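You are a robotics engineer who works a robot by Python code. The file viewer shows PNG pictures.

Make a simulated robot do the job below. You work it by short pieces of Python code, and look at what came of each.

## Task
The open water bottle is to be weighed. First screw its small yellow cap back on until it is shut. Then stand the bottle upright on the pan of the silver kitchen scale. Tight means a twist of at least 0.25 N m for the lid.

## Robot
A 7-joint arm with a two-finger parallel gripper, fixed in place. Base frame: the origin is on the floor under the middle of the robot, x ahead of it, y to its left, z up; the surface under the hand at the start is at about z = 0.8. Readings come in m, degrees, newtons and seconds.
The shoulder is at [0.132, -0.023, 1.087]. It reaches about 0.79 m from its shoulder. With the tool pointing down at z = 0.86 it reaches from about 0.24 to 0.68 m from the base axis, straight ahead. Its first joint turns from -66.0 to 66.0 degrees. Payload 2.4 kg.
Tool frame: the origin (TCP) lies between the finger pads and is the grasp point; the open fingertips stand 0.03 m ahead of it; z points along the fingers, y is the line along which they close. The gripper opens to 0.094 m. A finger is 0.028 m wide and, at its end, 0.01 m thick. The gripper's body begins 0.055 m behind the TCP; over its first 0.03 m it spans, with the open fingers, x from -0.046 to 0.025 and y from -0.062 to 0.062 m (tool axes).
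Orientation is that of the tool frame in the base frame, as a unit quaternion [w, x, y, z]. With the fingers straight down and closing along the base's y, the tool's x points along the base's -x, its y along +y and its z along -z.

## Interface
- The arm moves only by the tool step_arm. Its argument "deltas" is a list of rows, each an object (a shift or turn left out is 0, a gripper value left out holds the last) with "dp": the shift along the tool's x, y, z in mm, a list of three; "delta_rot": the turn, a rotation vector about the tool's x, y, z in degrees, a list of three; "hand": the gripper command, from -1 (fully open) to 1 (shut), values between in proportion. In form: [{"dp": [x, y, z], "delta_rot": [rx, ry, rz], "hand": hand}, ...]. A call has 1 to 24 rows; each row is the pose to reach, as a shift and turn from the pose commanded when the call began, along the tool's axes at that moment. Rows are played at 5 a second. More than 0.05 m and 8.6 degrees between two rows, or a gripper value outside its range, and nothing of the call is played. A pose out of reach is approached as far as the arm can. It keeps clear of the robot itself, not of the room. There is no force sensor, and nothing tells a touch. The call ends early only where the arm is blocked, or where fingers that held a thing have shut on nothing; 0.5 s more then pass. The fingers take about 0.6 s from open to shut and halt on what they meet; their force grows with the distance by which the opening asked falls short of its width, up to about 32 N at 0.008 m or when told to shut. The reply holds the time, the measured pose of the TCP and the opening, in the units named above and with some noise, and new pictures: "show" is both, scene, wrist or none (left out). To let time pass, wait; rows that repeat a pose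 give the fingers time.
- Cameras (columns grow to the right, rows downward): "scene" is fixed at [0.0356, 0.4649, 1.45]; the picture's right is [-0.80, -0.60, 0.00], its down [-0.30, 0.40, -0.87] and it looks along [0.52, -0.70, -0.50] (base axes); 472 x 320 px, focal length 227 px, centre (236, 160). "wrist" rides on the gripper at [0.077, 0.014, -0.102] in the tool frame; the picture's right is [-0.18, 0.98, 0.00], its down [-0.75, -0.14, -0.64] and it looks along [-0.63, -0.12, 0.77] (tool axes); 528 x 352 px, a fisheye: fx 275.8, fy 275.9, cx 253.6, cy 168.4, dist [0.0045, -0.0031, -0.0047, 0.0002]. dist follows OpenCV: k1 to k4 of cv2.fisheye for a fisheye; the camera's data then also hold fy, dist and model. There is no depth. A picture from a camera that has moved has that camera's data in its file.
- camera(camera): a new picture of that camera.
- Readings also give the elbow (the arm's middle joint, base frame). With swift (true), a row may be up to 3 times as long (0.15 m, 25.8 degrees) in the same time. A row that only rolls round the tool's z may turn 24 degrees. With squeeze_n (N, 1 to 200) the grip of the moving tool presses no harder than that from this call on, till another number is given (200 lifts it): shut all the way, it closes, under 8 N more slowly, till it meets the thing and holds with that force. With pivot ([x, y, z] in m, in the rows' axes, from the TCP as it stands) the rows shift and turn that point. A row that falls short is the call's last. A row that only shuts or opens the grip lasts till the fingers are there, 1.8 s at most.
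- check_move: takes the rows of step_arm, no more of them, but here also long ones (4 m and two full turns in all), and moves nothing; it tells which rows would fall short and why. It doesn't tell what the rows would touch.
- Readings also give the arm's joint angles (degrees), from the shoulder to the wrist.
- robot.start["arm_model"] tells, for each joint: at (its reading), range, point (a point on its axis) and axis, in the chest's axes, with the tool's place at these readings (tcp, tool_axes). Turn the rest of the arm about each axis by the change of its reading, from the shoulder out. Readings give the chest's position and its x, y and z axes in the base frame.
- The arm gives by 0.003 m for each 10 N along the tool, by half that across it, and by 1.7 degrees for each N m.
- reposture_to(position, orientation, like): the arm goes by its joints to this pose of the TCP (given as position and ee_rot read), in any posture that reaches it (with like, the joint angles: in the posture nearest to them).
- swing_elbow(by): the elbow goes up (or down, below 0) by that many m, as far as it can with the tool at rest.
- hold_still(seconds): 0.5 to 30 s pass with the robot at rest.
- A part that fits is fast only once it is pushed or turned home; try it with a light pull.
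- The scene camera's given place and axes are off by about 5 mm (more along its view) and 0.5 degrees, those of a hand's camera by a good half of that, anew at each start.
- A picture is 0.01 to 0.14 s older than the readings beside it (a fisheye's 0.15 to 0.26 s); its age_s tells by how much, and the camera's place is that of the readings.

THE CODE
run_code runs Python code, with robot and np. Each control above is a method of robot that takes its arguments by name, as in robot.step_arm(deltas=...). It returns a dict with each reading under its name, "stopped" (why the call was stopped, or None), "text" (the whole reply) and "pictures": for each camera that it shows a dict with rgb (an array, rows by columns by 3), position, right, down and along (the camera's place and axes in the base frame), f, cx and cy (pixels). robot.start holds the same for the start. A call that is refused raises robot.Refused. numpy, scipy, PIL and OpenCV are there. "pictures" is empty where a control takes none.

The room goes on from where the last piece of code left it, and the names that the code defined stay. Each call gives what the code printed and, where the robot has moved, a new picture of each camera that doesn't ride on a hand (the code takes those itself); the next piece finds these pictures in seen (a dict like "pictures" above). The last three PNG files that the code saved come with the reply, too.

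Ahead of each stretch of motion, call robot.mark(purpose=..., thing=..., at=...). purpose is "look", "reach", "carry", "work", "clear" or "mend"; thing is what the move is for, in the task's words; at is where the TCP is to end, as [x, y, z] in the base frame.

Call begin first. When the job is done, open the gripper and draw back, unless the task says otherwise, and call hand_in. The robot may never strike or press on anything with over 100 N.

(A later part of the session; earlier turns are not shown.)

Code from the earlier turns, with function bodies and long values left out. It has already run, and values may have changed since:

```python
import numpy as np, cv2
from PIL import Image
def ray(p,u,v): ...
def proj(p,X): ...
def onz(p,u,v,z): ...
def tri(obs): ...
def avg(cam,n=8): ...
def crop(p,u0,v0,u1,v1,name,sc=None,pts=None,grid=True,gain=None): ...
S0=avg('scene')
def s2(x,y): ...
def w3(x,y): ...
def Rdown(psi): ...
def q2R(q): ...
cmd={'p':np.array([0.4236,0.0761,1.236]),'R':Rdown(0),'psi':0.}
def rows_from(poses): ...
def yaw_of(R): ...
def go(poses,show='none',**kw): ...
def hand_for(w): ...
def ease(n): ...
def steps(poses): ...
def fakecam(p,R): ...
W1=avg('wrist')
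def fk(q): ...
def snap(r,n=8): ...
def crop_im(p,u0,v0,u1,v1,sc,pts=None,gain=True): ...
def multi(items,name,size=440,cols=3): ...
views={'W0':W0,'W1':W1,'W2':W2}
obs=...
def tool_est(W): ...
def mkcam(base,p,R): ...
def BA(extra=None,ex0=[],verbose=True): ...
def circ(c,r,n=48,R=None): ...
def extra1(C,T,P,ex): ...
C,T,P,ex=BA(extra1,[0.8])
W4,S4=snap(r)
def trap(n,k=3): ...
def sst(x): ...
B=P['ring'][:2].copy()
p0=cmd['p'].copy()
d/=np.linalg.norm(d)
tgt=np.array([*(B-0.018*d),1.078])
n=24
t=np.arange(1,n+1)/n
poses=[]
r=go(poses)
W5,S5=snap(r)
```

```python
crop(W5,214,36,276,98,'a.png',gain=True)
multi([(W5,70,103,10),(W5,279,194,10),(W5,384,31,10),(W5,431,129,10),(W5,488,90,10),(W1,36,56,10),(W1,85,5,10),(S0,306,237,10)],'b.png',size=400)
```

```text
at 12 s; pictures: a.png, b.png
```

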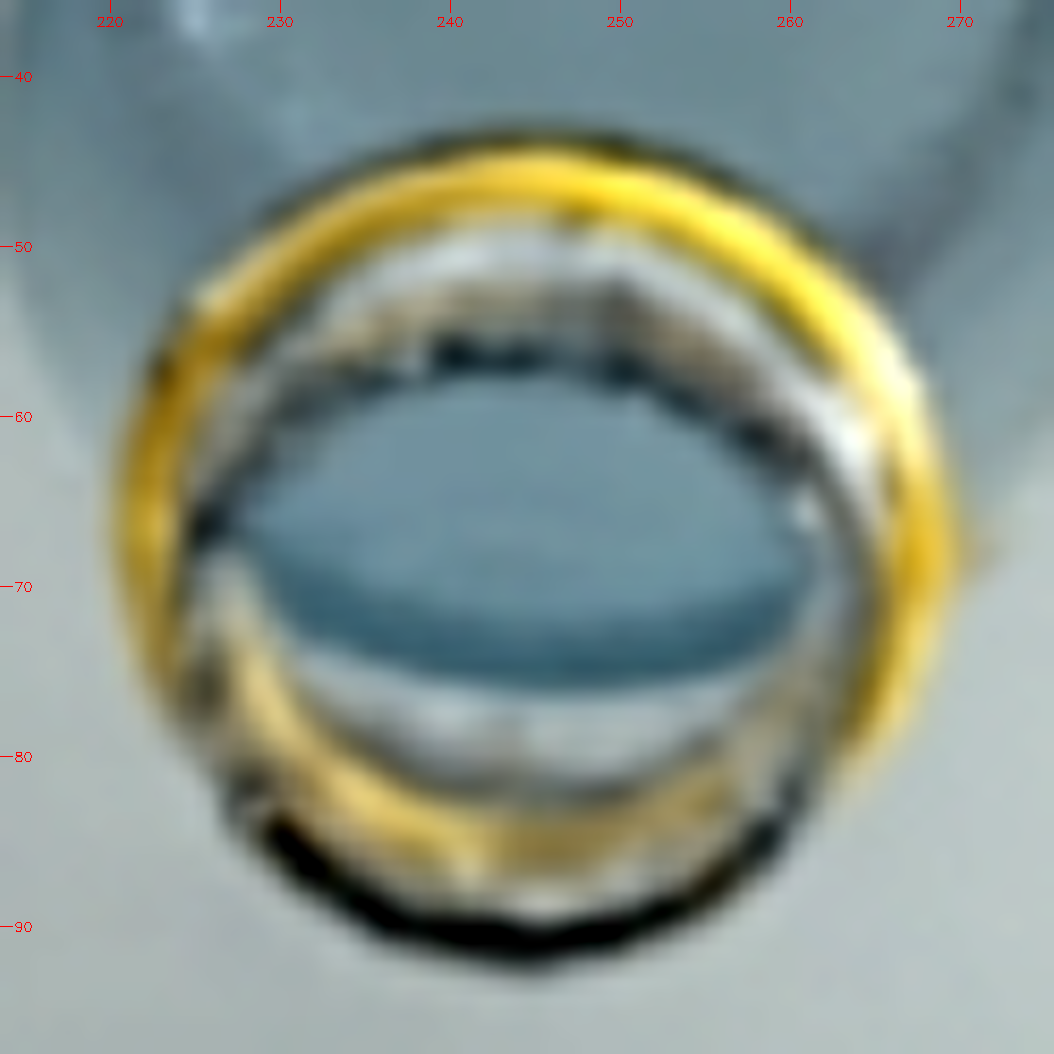

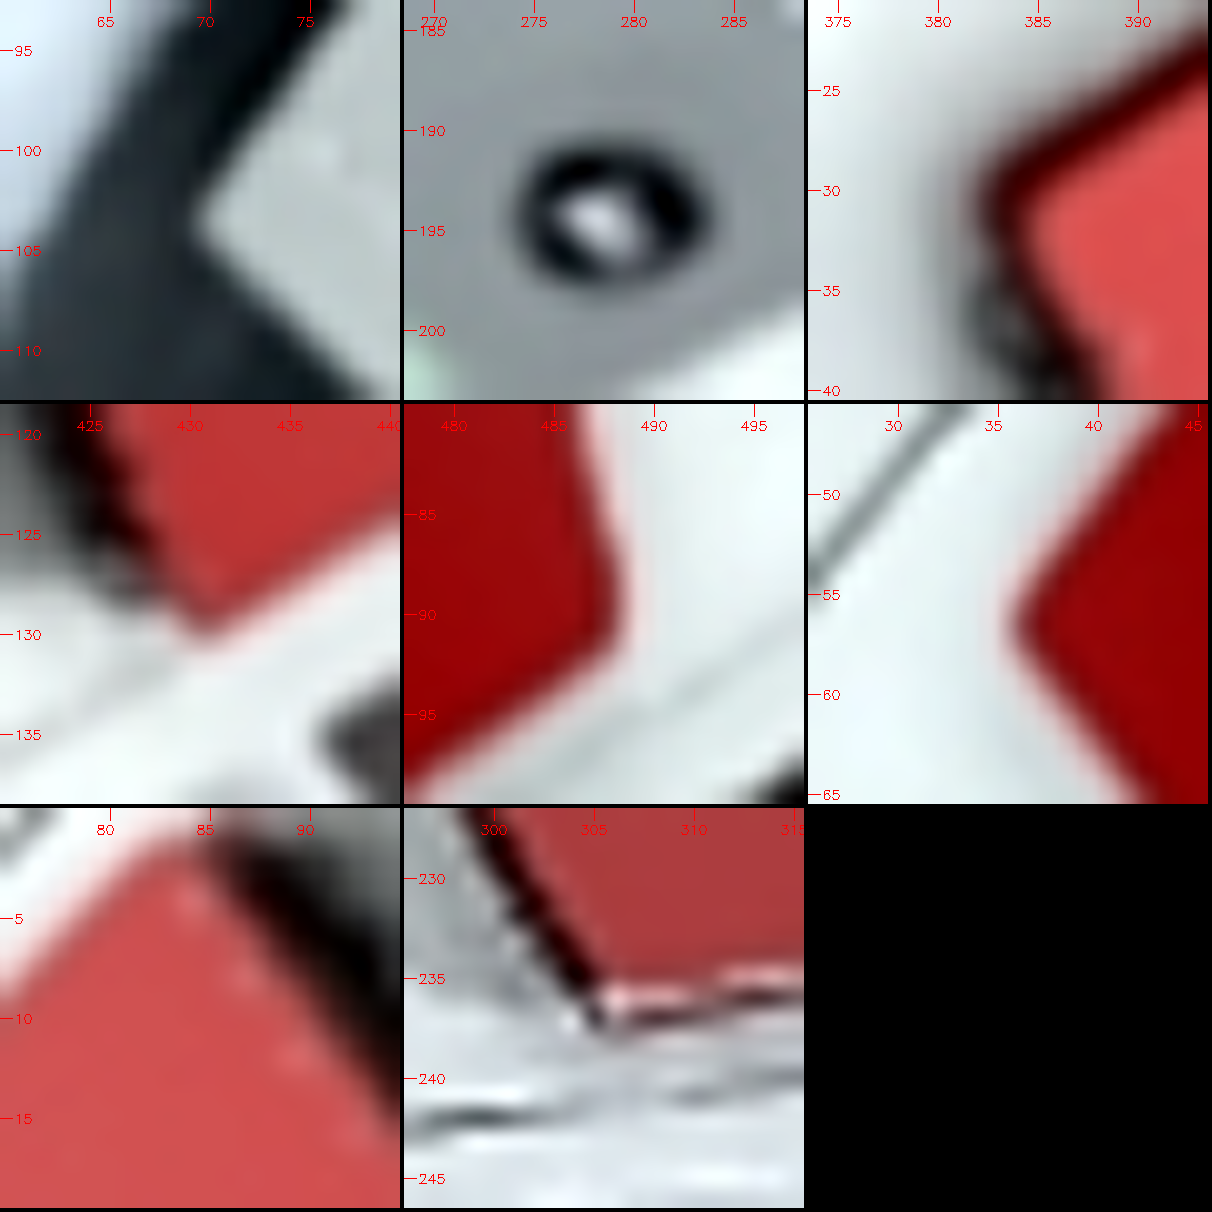

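```python
views['W5']=W5
obs['mouth'].append(('W5',244.5,73.8,.5));obs['ring'].append(('W5',244.9,66.6,.5))
obs['corner'].append(('W5',69,103.6,.5));obs['button'].append(('W5',278.8,194.3,.4));obs['book1'].append(('W5',383.6,30.8,.7))
obs['book3']=[('W5',430.5,131,.6),('W1',83.8,0.2,.7),('S',305.5,235.7,.6)]
obs['book4']=[('W5',489,91.4,.6),('W1',35.2,56.6,.6)]
def extra2(C,T,P,ex): return np.r_[extra1(C,T,P,ex),(P['book3'][2]-P['book1'][2])/.0003,(P['book4'][2]-P['book1'][2])/.0003]
C,T,P,ex=BA(extra2,[0.8])
print('cap in tool W3',T['W3'][1].inv().apply(P['cap']-T['W3'][0]))
for z in (0.019,0.020,0.021,0.022): print(onz(C['T'],257.6,138.2,z))
pp=np.vstack([circ(P['mouth'],.0125),circ(P['ring'],.0155)])
ct=onz(C['T'],257.6,138.2,0.0205)
multi([(W5,245,68,30,proj(C['W5'],pp)),(W1,279,201,20,proj(C['W1'],pp)),(W5,258,132,37,proj(C['T'],np.vstack([circ(ct,.0142),circ(ct+[0,0,.011],.0153)]))),(S5,245,147,10,proj(C['S'],pp))],'a.png',size=600,cols=2)
```

```text
res cap W1 [ 0.74 -0.38]
 res logoH W2 [ 1.08 -0.16]
 res logor S [-1.2   0.05]
 res corner W5 [ 0.01 -0.8 ]
 res book3 W5 [-1.12  0.07]
cost 45.66798370348519 99
wrist [ 0.9 -1.7  4.9] [ 0.23  0.04 -0.21] sd [0.6 0.3 1. ] [0.07 0.1  0.13]
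scene [-2.1  2.3  3.7] [-0.03  0.54 -0.36] tips [-0.4  0.5 -0.2]
cap [ 0.4407 -0.1538  0.8082] [0.5 0.8 1.7]
mouth [ 0.5067 -0.2504  1.0085] [0.5 0.5 1.1]
ring [ 0.5067 -0.2505  0.9953] [0.5 0.5 1. ]
logoH [ 0.5881 -0.0302  0.8143] [1.1 0.8 1.4]
logor [ 0.5582 -0.0588  0.8143] [1.  0.7 1.4]
book1 [ 0.3228 -0.2809  0.8064] [0.7 1.  1.3]
book2 [ 0.2257 -0.3933  0.8064] [1.3 1.7 1.4]
corner [ 0.8031 -0.0955  0.7973] [1.4 1.2 1.5]
button [0.4081 0.0403 0.8147] [0.8 0.8 1.4]
book3 [ 0.1643 -0.1444  0.8064] [1.4 1.2 1.4]
book4 [ 0.0654 -0.2575  0.8064] [1.8 1.5 1.4]
W0 [0.4234 0.0765 1.2365] minus cmd [-0.2  0.4  0.5] (np.float64(0.06901270417484799), array([0.02588809, 0.01223284]))
W1 [ 0.4359 -0.1285  1.1091] minus cmd [-1.1 -0.5 -0.9] (np.float64(-59.73314567940563), array([0.14024373, 0.19428313]))
W2 [ 0.4414 -0.148   0.8749] minus cmd [-0.6  1.  -0.1] (np.float64(-59.707301178142934), array([0.12433702, 0.17594117]))
W3 [ 0.4406 -0.1546  0.831 ] minus cmd [-0.6 -0.3  0.5] (np.float64(-60.19026664699052), array([-0.24109329, -0.02933594]))
W5 [ 0.4959 -0.2345  1.0786] minus cmd [ 0.4 -0.5  0.6] (np.float64(109.53315874881493), array([-0.00077606, -0.04682266]))
extra [0.7971] [1.48]
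cap in tool W3 [0.00056967 0.00051432 0.02274167]
[1.67320660e-03 1.17875731e-05 1.90000000e-02]
[ 1.01659100e-03 -9.36817988e-05  2.00000000e-02]
[ 0.00035998 -0.00019915  0.021     ]
[-0.00029664 -0.00030462  0.022     ]
at 12 s; pictures: a.png
```

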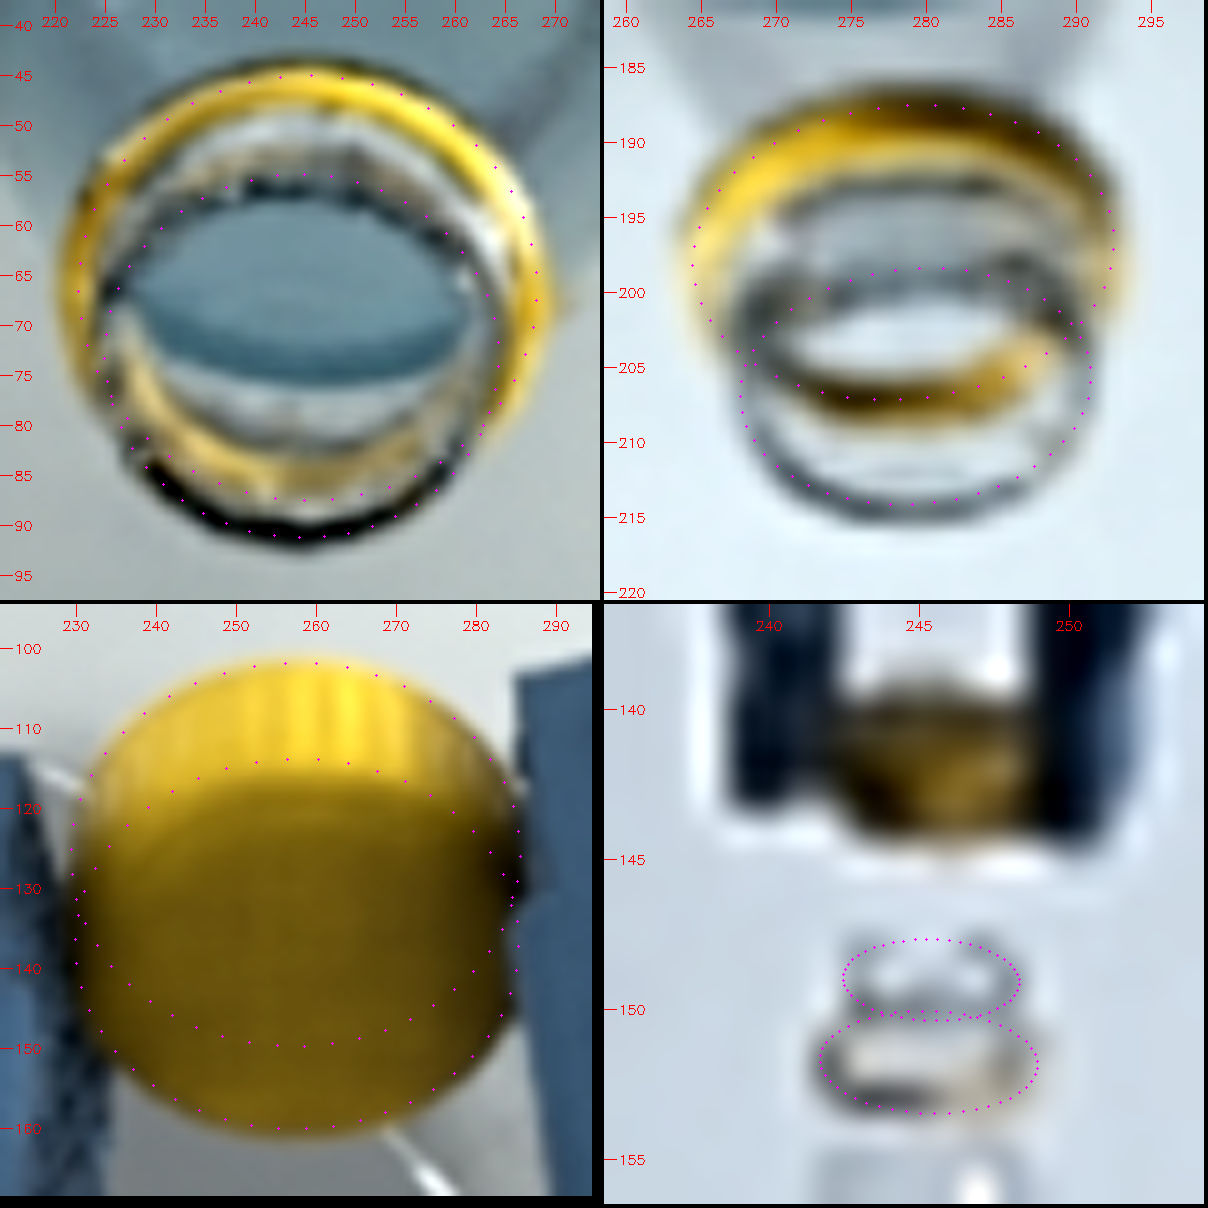

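```python
B=P['ring'][:2].copy();p0=cmd['p'].copy()
cap_t=np.array([0.0004,-0.0002,0])
tgt=np.array([*B,1.0445])-Rdown(110).apply(cap_t)
poses=[]
for e in ease(6):
    el=min(1,e*1.3);poses.append((p0+(tgt-p0)*[el,el,e],Rdown(110),1))
r=go(poses)
W6,S6=snap(r)
pT,RT=tool_est(W6);print(pT,yaw_of(RT))
pp=RT.inv().apply(np.vstack([circ(P['mouth'],.0125),circ(P['ring'],.0155)])-pT)
crop(W6,210,65,305,170,'a.png',gain=True,pts=proj(C['T'],pp))
crop(S6,230,130,262,162,'c.png',gain=True)
```

```text
time_s: 13.7
position: [0.5072, -0.2501, 1.0452]
ee_rot: [0.001, 0.818, -0.575, 0.0]
opening: 0.0307
joint angles: [47.4, -27.4, 35.6, 81.1, -0.1, 63.2, -129.9]
elbow: [0.2689, -0.1645, 1.34]
joints allow a turn about the tool's z of: [310.0, -40.0]
chest position: [0.0011, 0.0004, 1.1191]
chest axes: [[1.0, 0.0, 0.0], [0.0, 1.0, 0.0], [0.0, 0.0, 1.0]]
stopped None | err mm [0.8 0.1 0.7] yaw,tilt (np.float64(109.79068015061496), array([-0.06590662, -0.09375934]))
tool from cam [ 0.5076 -0.2513  1.0444] (np.float64(109.96395333279135), array([ 0.12098266, -0.1010313 ]))
fk [ 0.5072 -0.2505  1.0463] (np.float64(109.94597331507333), array([ 0.05820791, -0.11376581]))
[ 0.50733446 -0.25064879  1.0452967 ] (np.float64(109.90022112635701), array([ 0.03775737, -0.10290341]))
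at 14 s; pictures: scene, a.png, c.png
```

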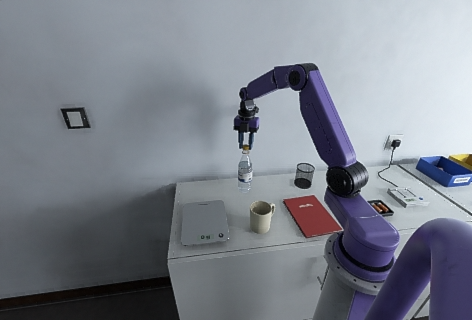

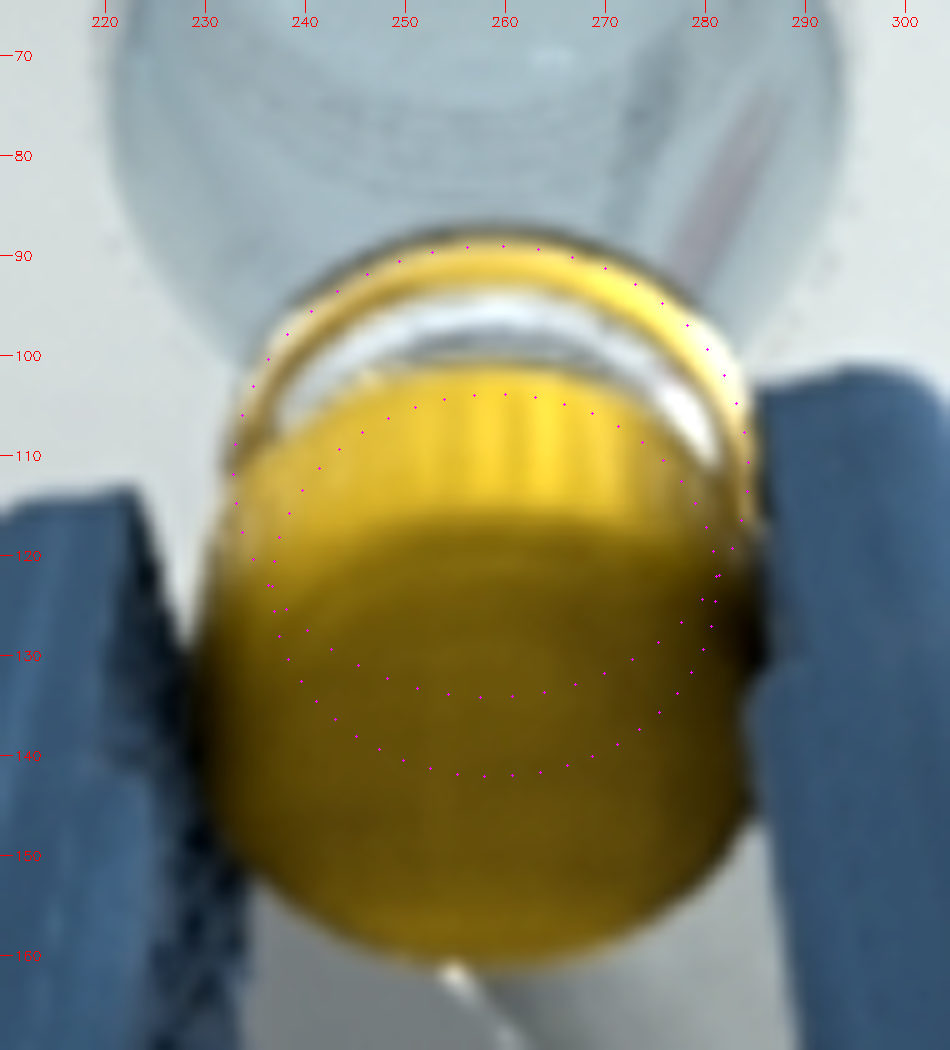

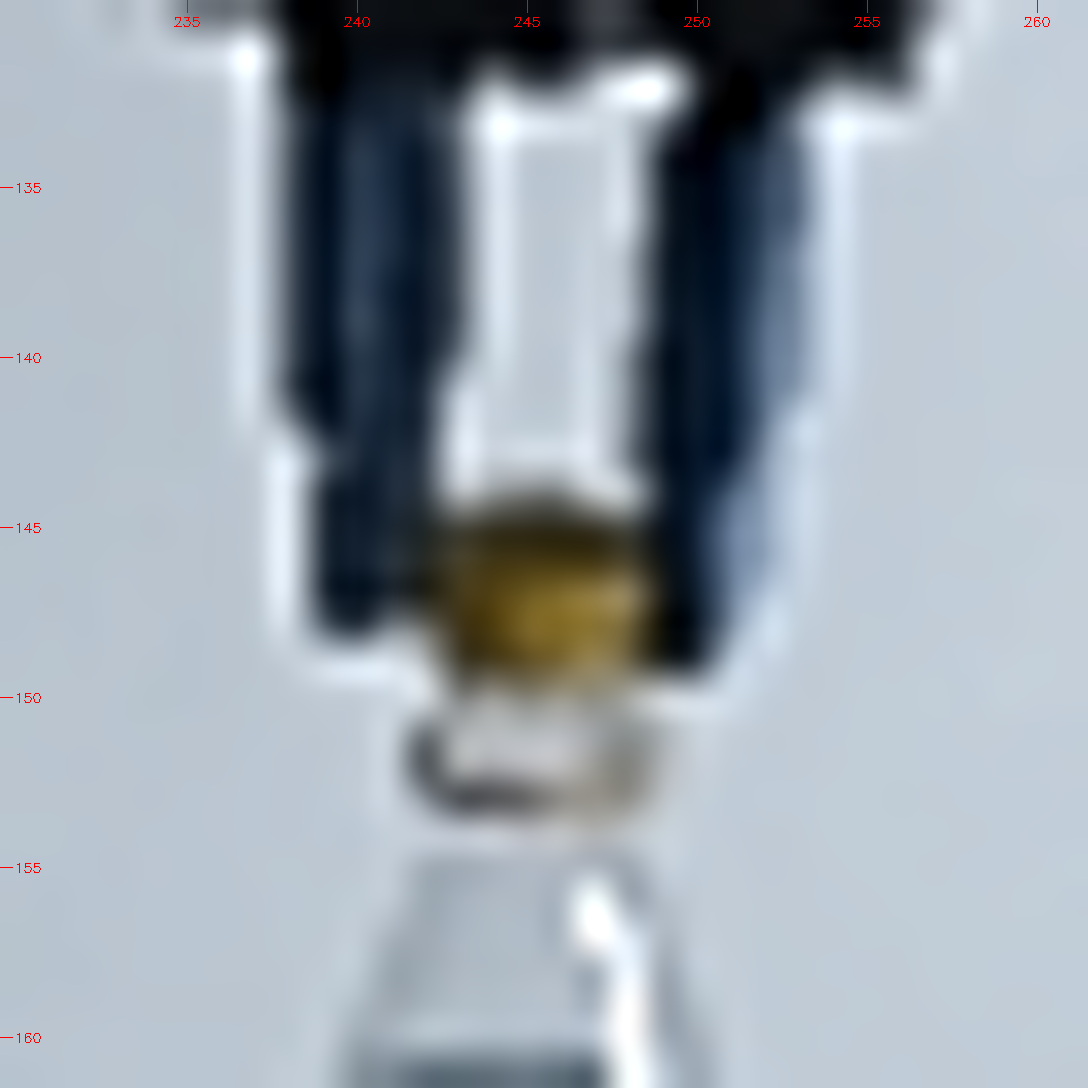

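```python
p0=cmd['p'].copy();tgt=np.array([p0[0]-0.0007,p0[1]+0.0003,1.031])
robot.mark(purpose='carry',thing='small yellow cap',at=tgt.tolist())
poses=[]
for e in ease(5):
    el=min(1,e*4);poses.append((p0+(tgt-p0)*[el,el,e],Rdown(110),1))
r=go(poses)
W7,S7=snap(r)
pT,RT=tool_est(W7);print(pT,yaw_of(RT))
pp=RT.inv().apply(np.vstack([circ(P['ring'],.0155)])-pT)
crop(W7,210,65,305,170,'a.png',gain=True,pts=proj(C['T'],pp))
crop(W7,0,0,528,352,'w.png',sc=3)
crop(S7,220,130,270,200,'c.png',gain=True)
```

```text
time_s: 15.0
position: [0.5065, -0.2506, 1.0375]
ee_rot: [0.001, 0.819, -0.574, 0.004]
opening: 0.0308
joint angles: [47.5, -27.6, 36.0, 82.3, -0.2, 61.3, -129.8]
elbow: [0.2697, -0.1663, 1.343]
joints allow a turn about the tool's z of: [310.0, -40.0]
chest position: [0.0009, 0.0005, 1.1191]
chest axes: [[1.0, 0.0, 0.0002], [0.0, 1.0, -0.0001], [-0.0002, 0.0001, 1.0]]
stopped None | err mm [ 0.8 -0.7  6.5] yaw,tilt (np.float64(109.94960212227481), array([ 0.30954777, -0.35686206]))
tool from cam [ 0.5083 -0.2506  1.0377] (np.float64(109.85630902226364), array([ 0.44198305, -0.30581725]))
fk [ 0.507  -0.2502  1.0379] (np.float64(109.99566332656279), array([ 0.31124262, -0.29689394]))
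[ 0.50726434 -0.25044009  1.03770447] (np.float64(109.93386273353025), array([ 0.35425734, -0.31982844]))
at 15 s; pictures: scene, a.png, w.png, c.png
```

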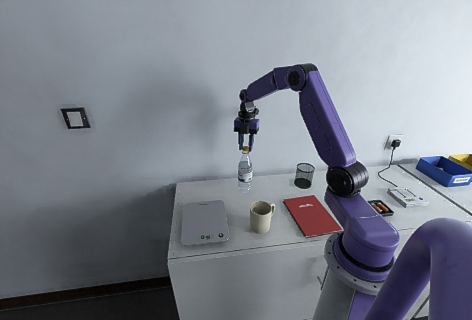

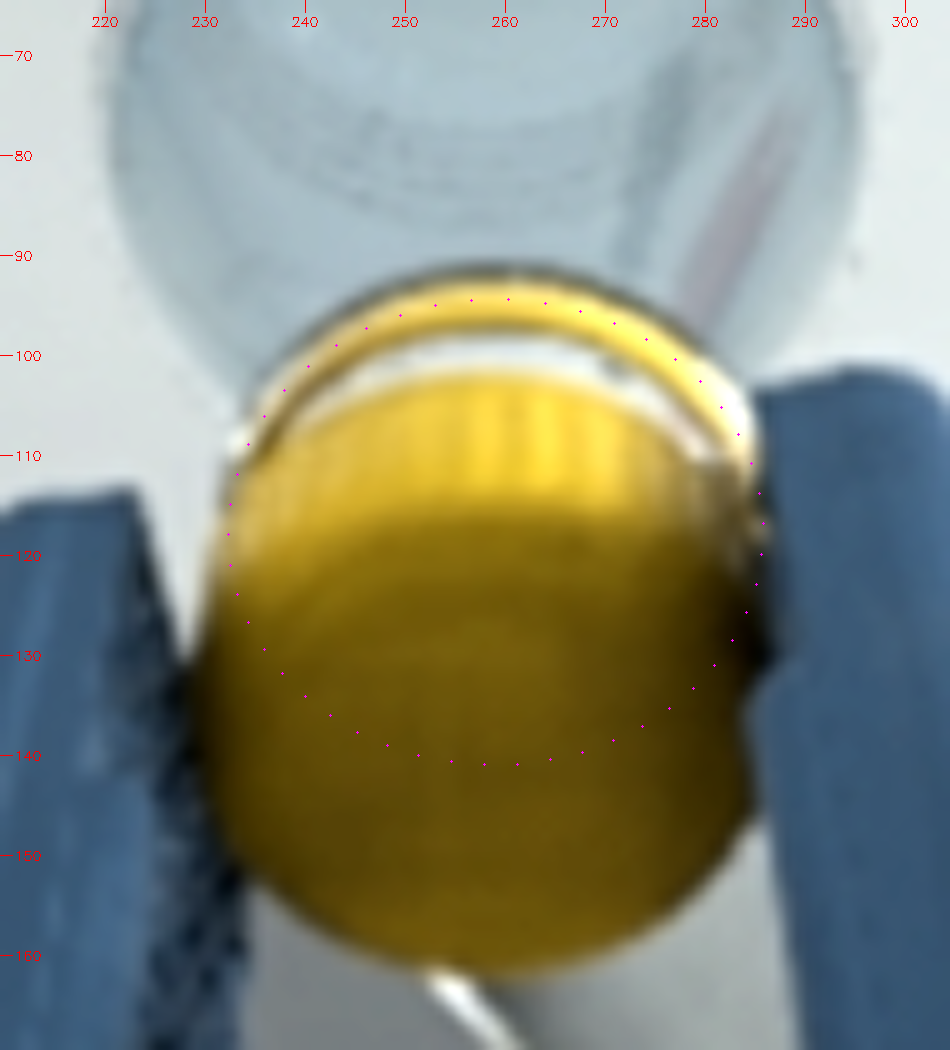

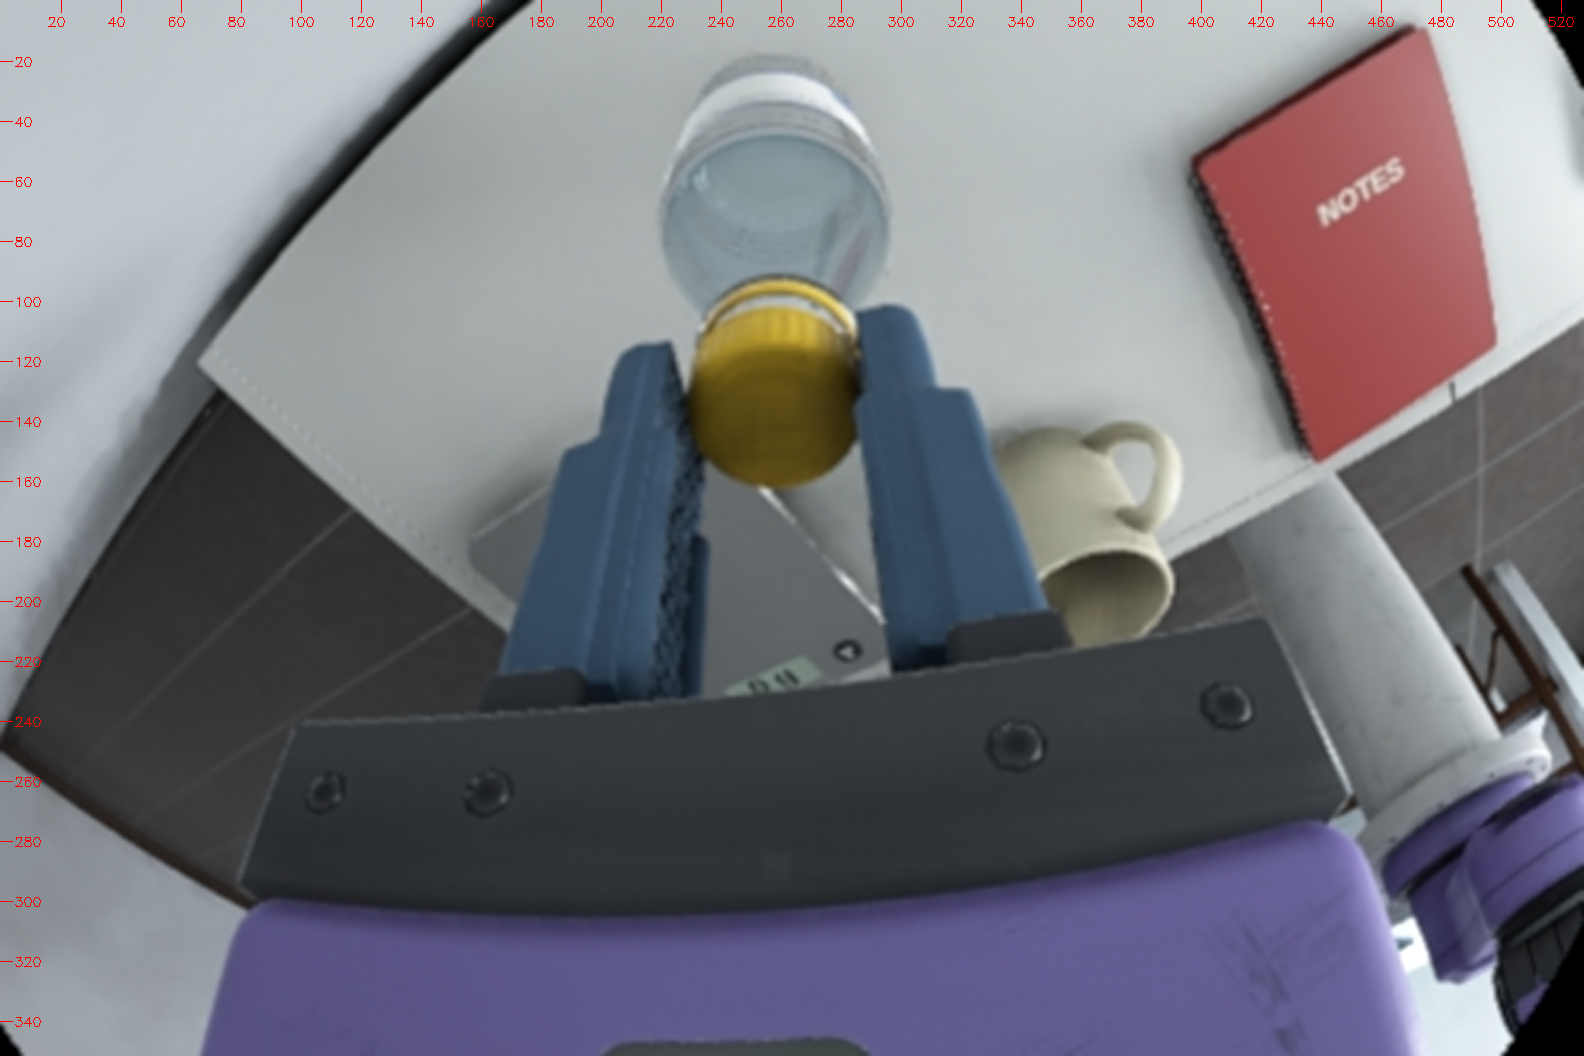

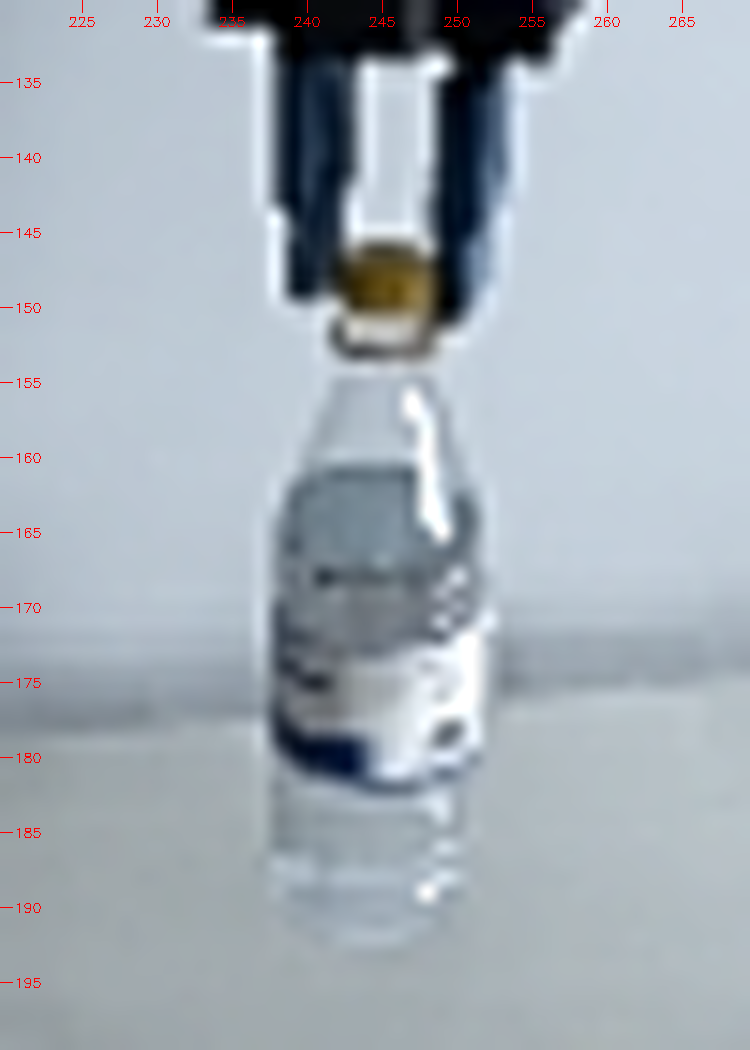

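```python
p0=cmd['p'].copy()
robot.mark(purpose='work',thing='small yellow cap',at=p0.tolist())
poses=[(p0,Rdown(110-140*e),1) for e in trap(11,2)]
steps(poses)
r=go(poses)
def look(r):
    W,S=snap(r)
    pT,RT=tool_est(W);print('est',pT.round(4),yaw_of(RT))
    pp=RT.inv().apply(np.vstack([circ(P['ring'],.0155)])-pT)
    a=crop_im(W,205,10,310,175,6,proj(C['T'],pp)); b=crop_im(S,222,130,268,200,14); c=crop_im(S0,222,130,268,200,14)
    o=np.zeros((990,a.shape[1]+b.shape[1]*2,3),np.uint8);o[:,:a.shape[1]]=a;o[:980,a.shape[1]:]=np.hstack([b,c])
    Image.fromarray(o).save('a.png')
    return W,S
W8,S8=look(r)
```

```text
mm [0. 0. 0. 0. 0. 0. 0. 0. 0. 0. 0.] deg [np.float64(4.6), np.float64(12.2), np.float64(15.2), np.float64(15.2), np.float64(15.2), np.float64(15.2), np.float64(15.2), np.float64(15.2), np.float64(15.2), np.float64(12.2), np.float64(4.6)]
time_s: 17.6
position: [0.5061, -0.2506, 1.0375]
ee_rot: [0.0, 0.258, 0.966, 0.001]
opening: 0.0307
joint angles: [34.9, -11.2, 34.3, 85.1, 0.1, 60.6, 6.1]
elbow: [0.2835, -0.1491, 1.3463]
joints allow a turn about the tool's z of: [170.0, -180.0]
chest position: [0.0009, 0.0005, 1.1191]
chest axes: [[1.0, 0.0, 0.0002], [0.0, 1.0, -0.0001], [-0.0002, 0.0001, 1.0]]
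stopped None | err mm [ 0.4 -0.7  6.5] yaw,tilt (np.float64(-29.907100930978704), array([0.02957287, 0.11072634]))
tool from cam [ 0.5073 -0.2498  1.0384] (np.float64(-29.864209718204197), array([ 0.06167274, -0.03834774]))
fk [ 0.5067 -0.2505  1.0388] (np.float64(-29.848292614063485), array([0.03003959, 0.08432005]))
est [ 0.5067 -0.2503  1.0382] (np.float64(-29.873220372177812), array([0.04042261, 0.05223203]))
at 18 s; pictures: scene, a.png
```

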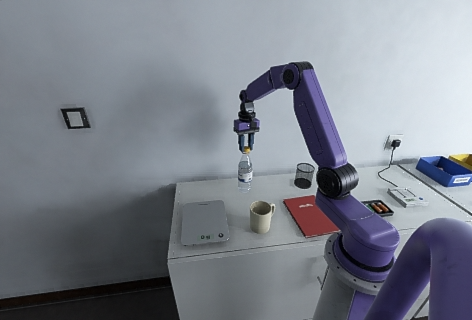

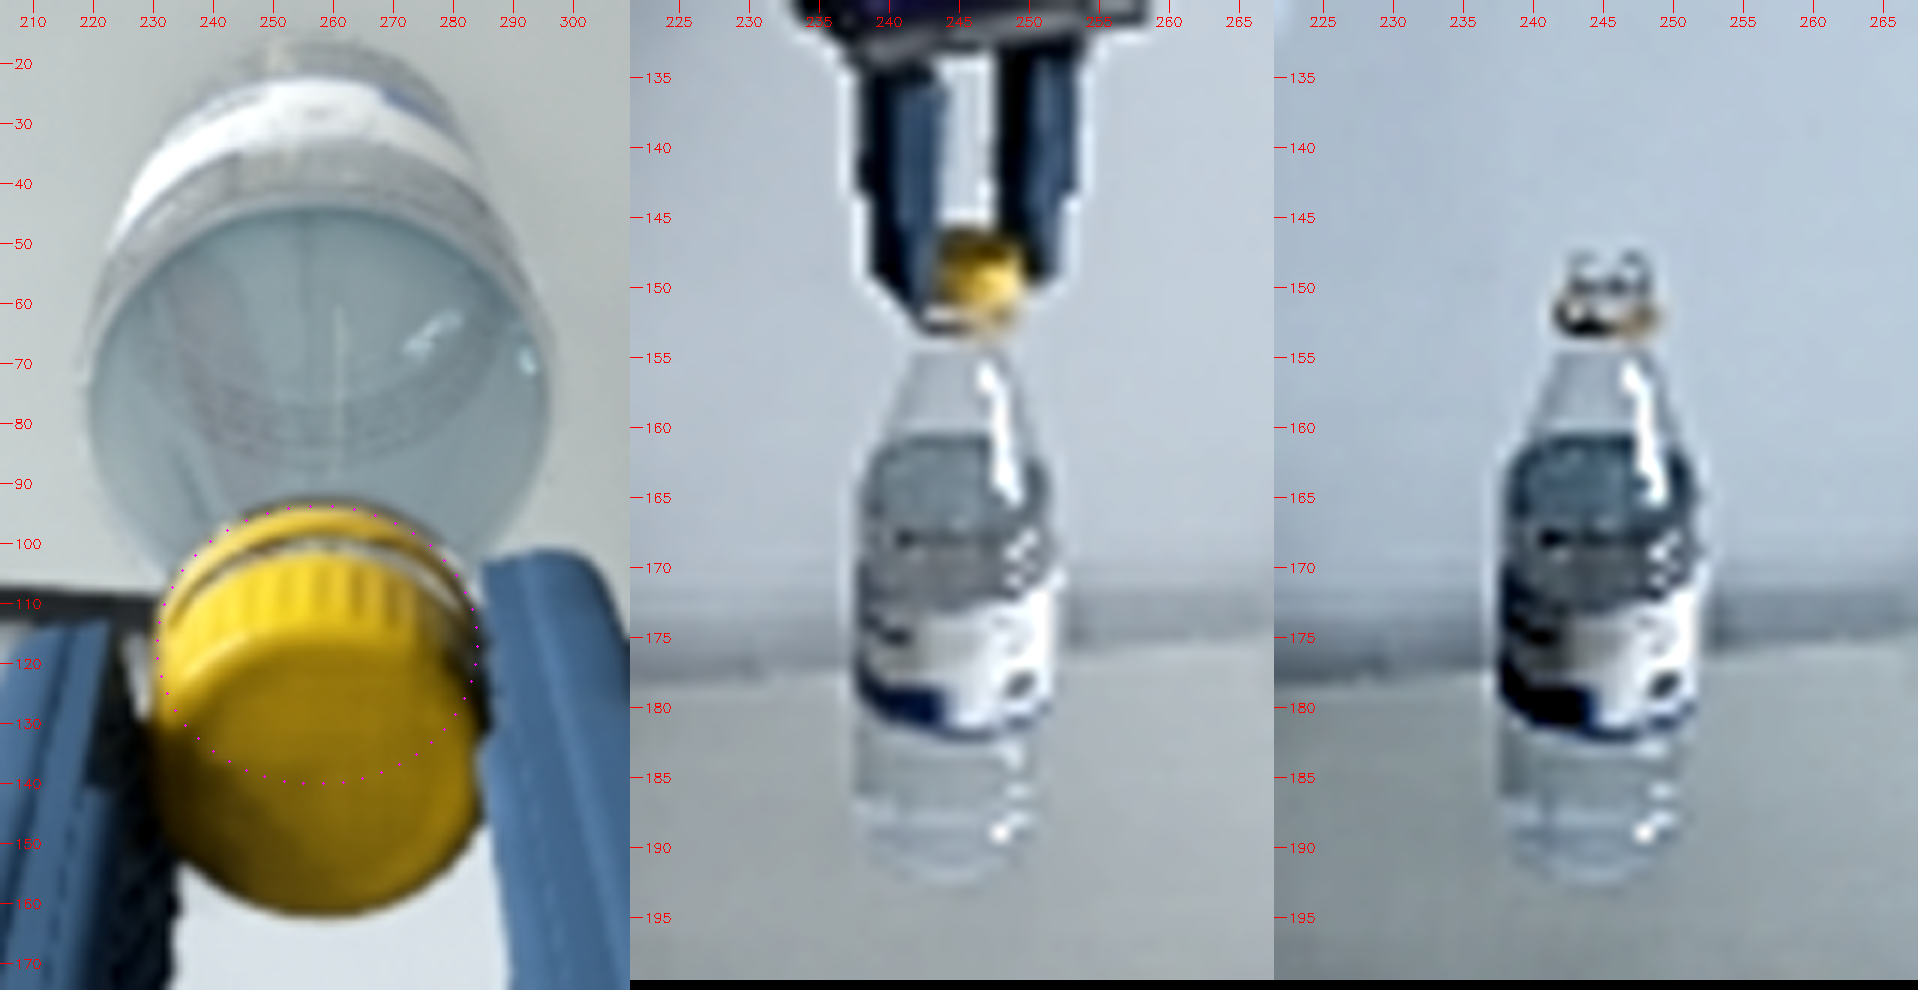

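```python
poses=[(p0,Rdown(-30-155*e),1) for e in trap(12,2)]
print(robot.check_move(deltas=rows_from(poses))['text'])
r=go(poses)
W9,S9=look(r)
multi([(W7,258,125,42),(W8,258,125,42),(W9,258,125,42)],'b.png',size=590)
```

```text
every row is in reach
time_s: 20.5
position: [0.5067, -0.2504, 1.038]
ee_rot: [0.001, 0.999, -0.044, 0.006]
opening: 0.0307
joint angles: [15.9, 13.6, 34.1, 85.6, 0.3, 59.8, 155.3]
elbow: [0.2905, -0.1323, 1.3462]
joints allow a turn about the tool's z of: [20.0, -340.0]
chest position: [0.0009, 0.0005, 1.1191]
chest axes: [[1.0, 0.0, 0.0002], [0.0, 1.0, -0.0001], [-0.0002, 0.0001, 1.0]]
stopped None | err mm [ 1.  -0.5  7. ] yaw,tilt (np.float64(174.9566927355909), array([ 0.6818375, -0.1447329]))
tool from cam [ 0.5081 -0.2507  1.0363] (np.float64(175.00299029260245), array([0.54100292, 0.10890855]))
fk [ 0.5065 -0.2494  1.0381] (np.float64(175.0507871707163), array([ 0.55859862, -0.01569085]))
est [ 0.5071 -0.2501  1.0375] (np.float64(175.00343392316975), array([ 0.59383173, -0.01715501]))
at 20 s; pictures: scene, a.png, b.png
```

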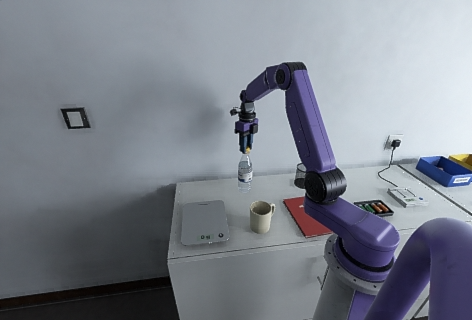

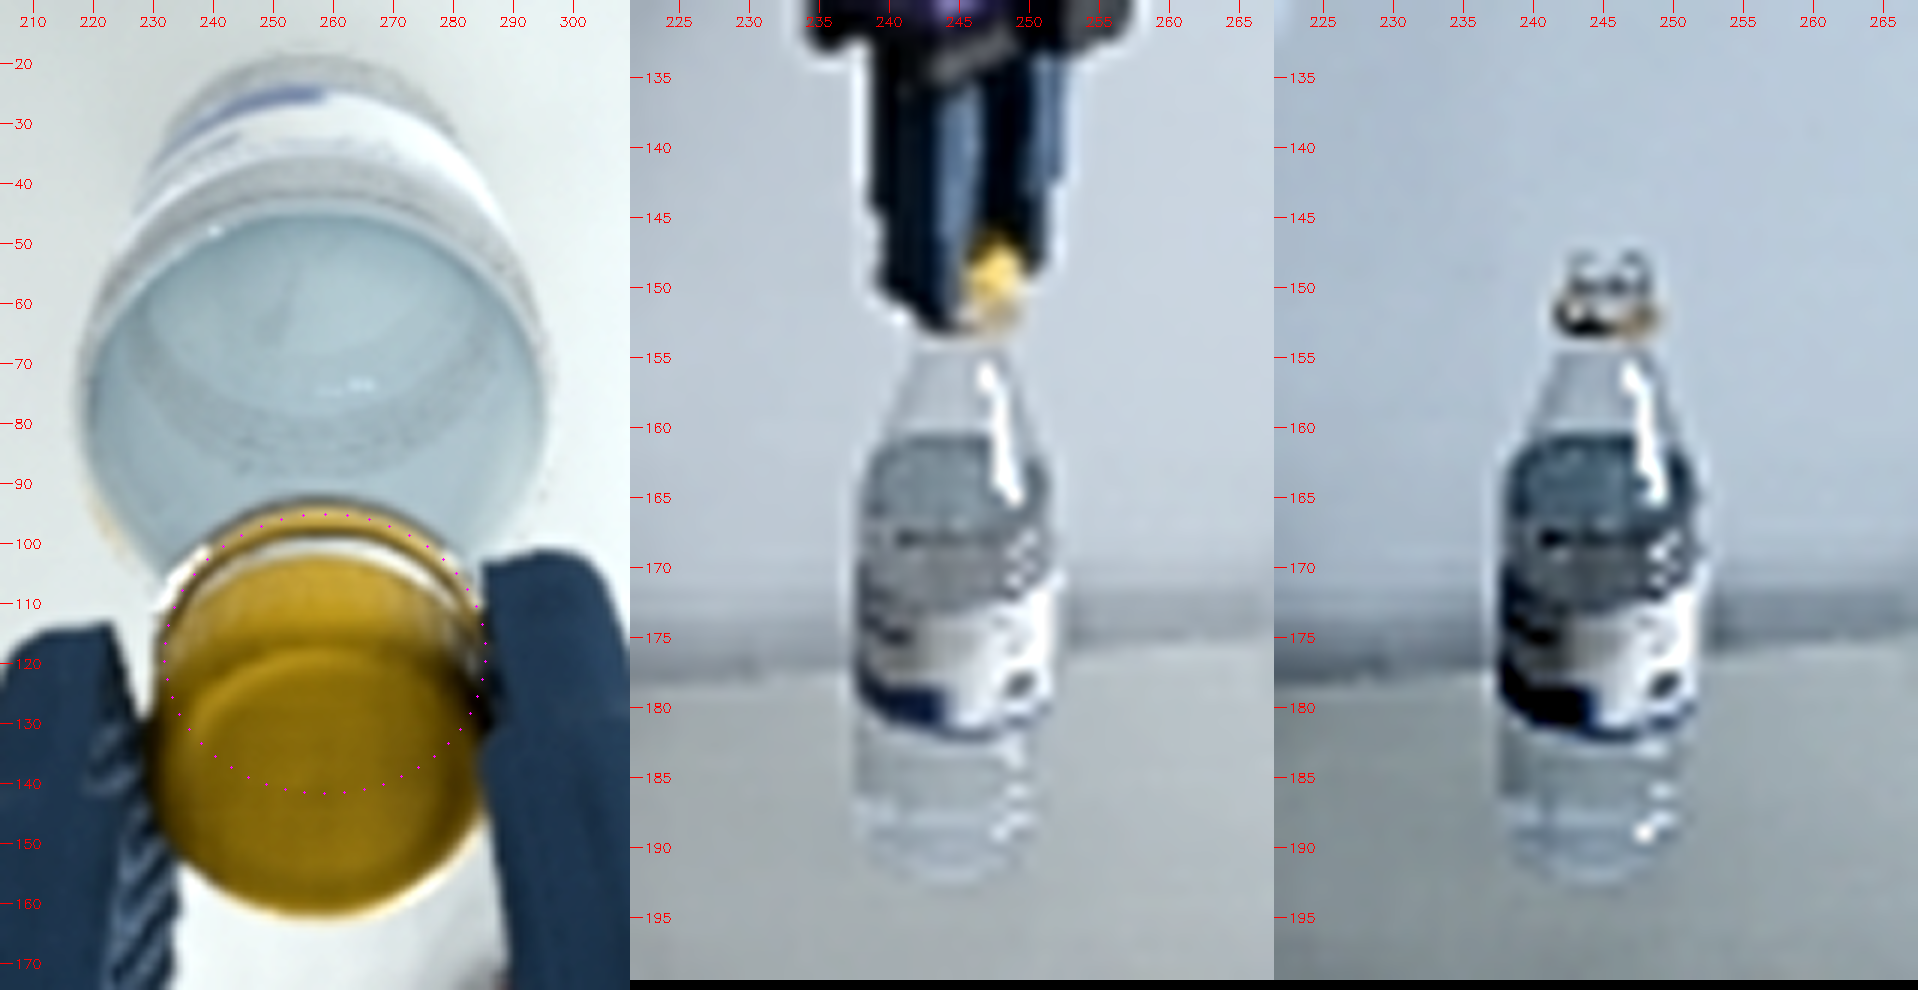

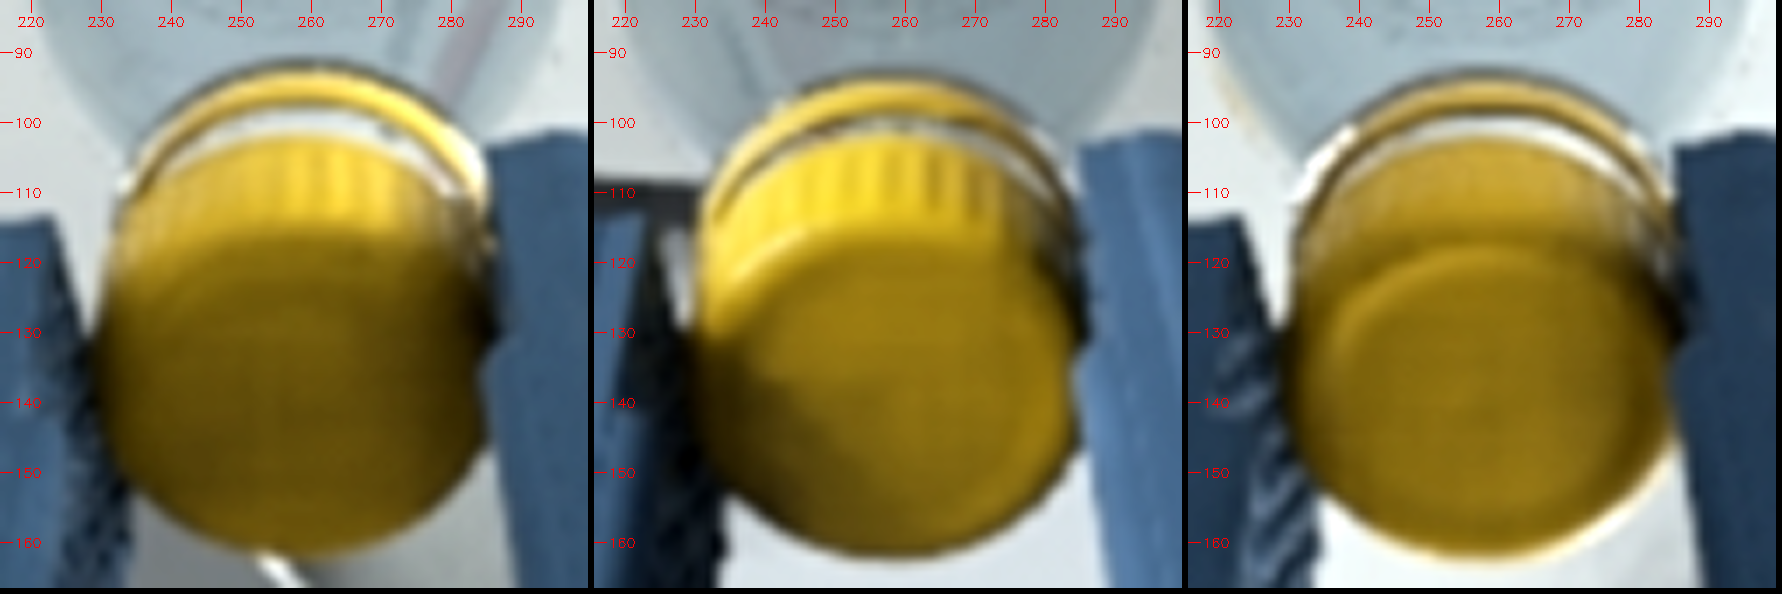

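```python
from scipy.ndimage import map_coordinates
def prof(W,u0=254,u1=262,v0=84,v1=168):
    return W['rgb'][v0:v1,u0:u1].astype(float).mean(1)
def unwrap(W,z0=0.012,z1=0.058,rad=0.0155,sc=10):
    az=np.radians(np.linspace(-85,85,600));zz=np.linspace(z0,z1,int((z1-z0)*1000*sc))
    A,Z=np.meshgrid(az,zz);X=np.stack([rad*np.cos(A)+.0004,rad*np.sin(A)-.0002,Z],-1).reshape(-1,3)
    uv=proj(C['T'],X).reshape(*A.shape,2).astype(np.float32)
    im=cv2.remap(W['rgb'],uv[...,0],uv[...,1],cv2.INTER_CUBIC).copy()
    for z in range(int(z0*1000)+3,int(z1*1000),5):
        y=int((z-z0*1000)*sc);cv2.line(im,(295,y),(305,y),(255,0,0),1);cv2.putText(im,str(z),(308,y+4),0,.45,(255,0,0),1)
    return im
Image.fromarray(np.vstack([np.hstack([unwrap(W6),unwrap(W7)]),np.hstack([unwrap(W8),unwrap(W9)])])).save('a.png')
crop(W8,0,0,528,352,'b.png',sc=3);crop(W9,0,0,528,352,'c.png',sc=3)
```

```text
at 20 s; pictures: a.png, b.png, c.png
```

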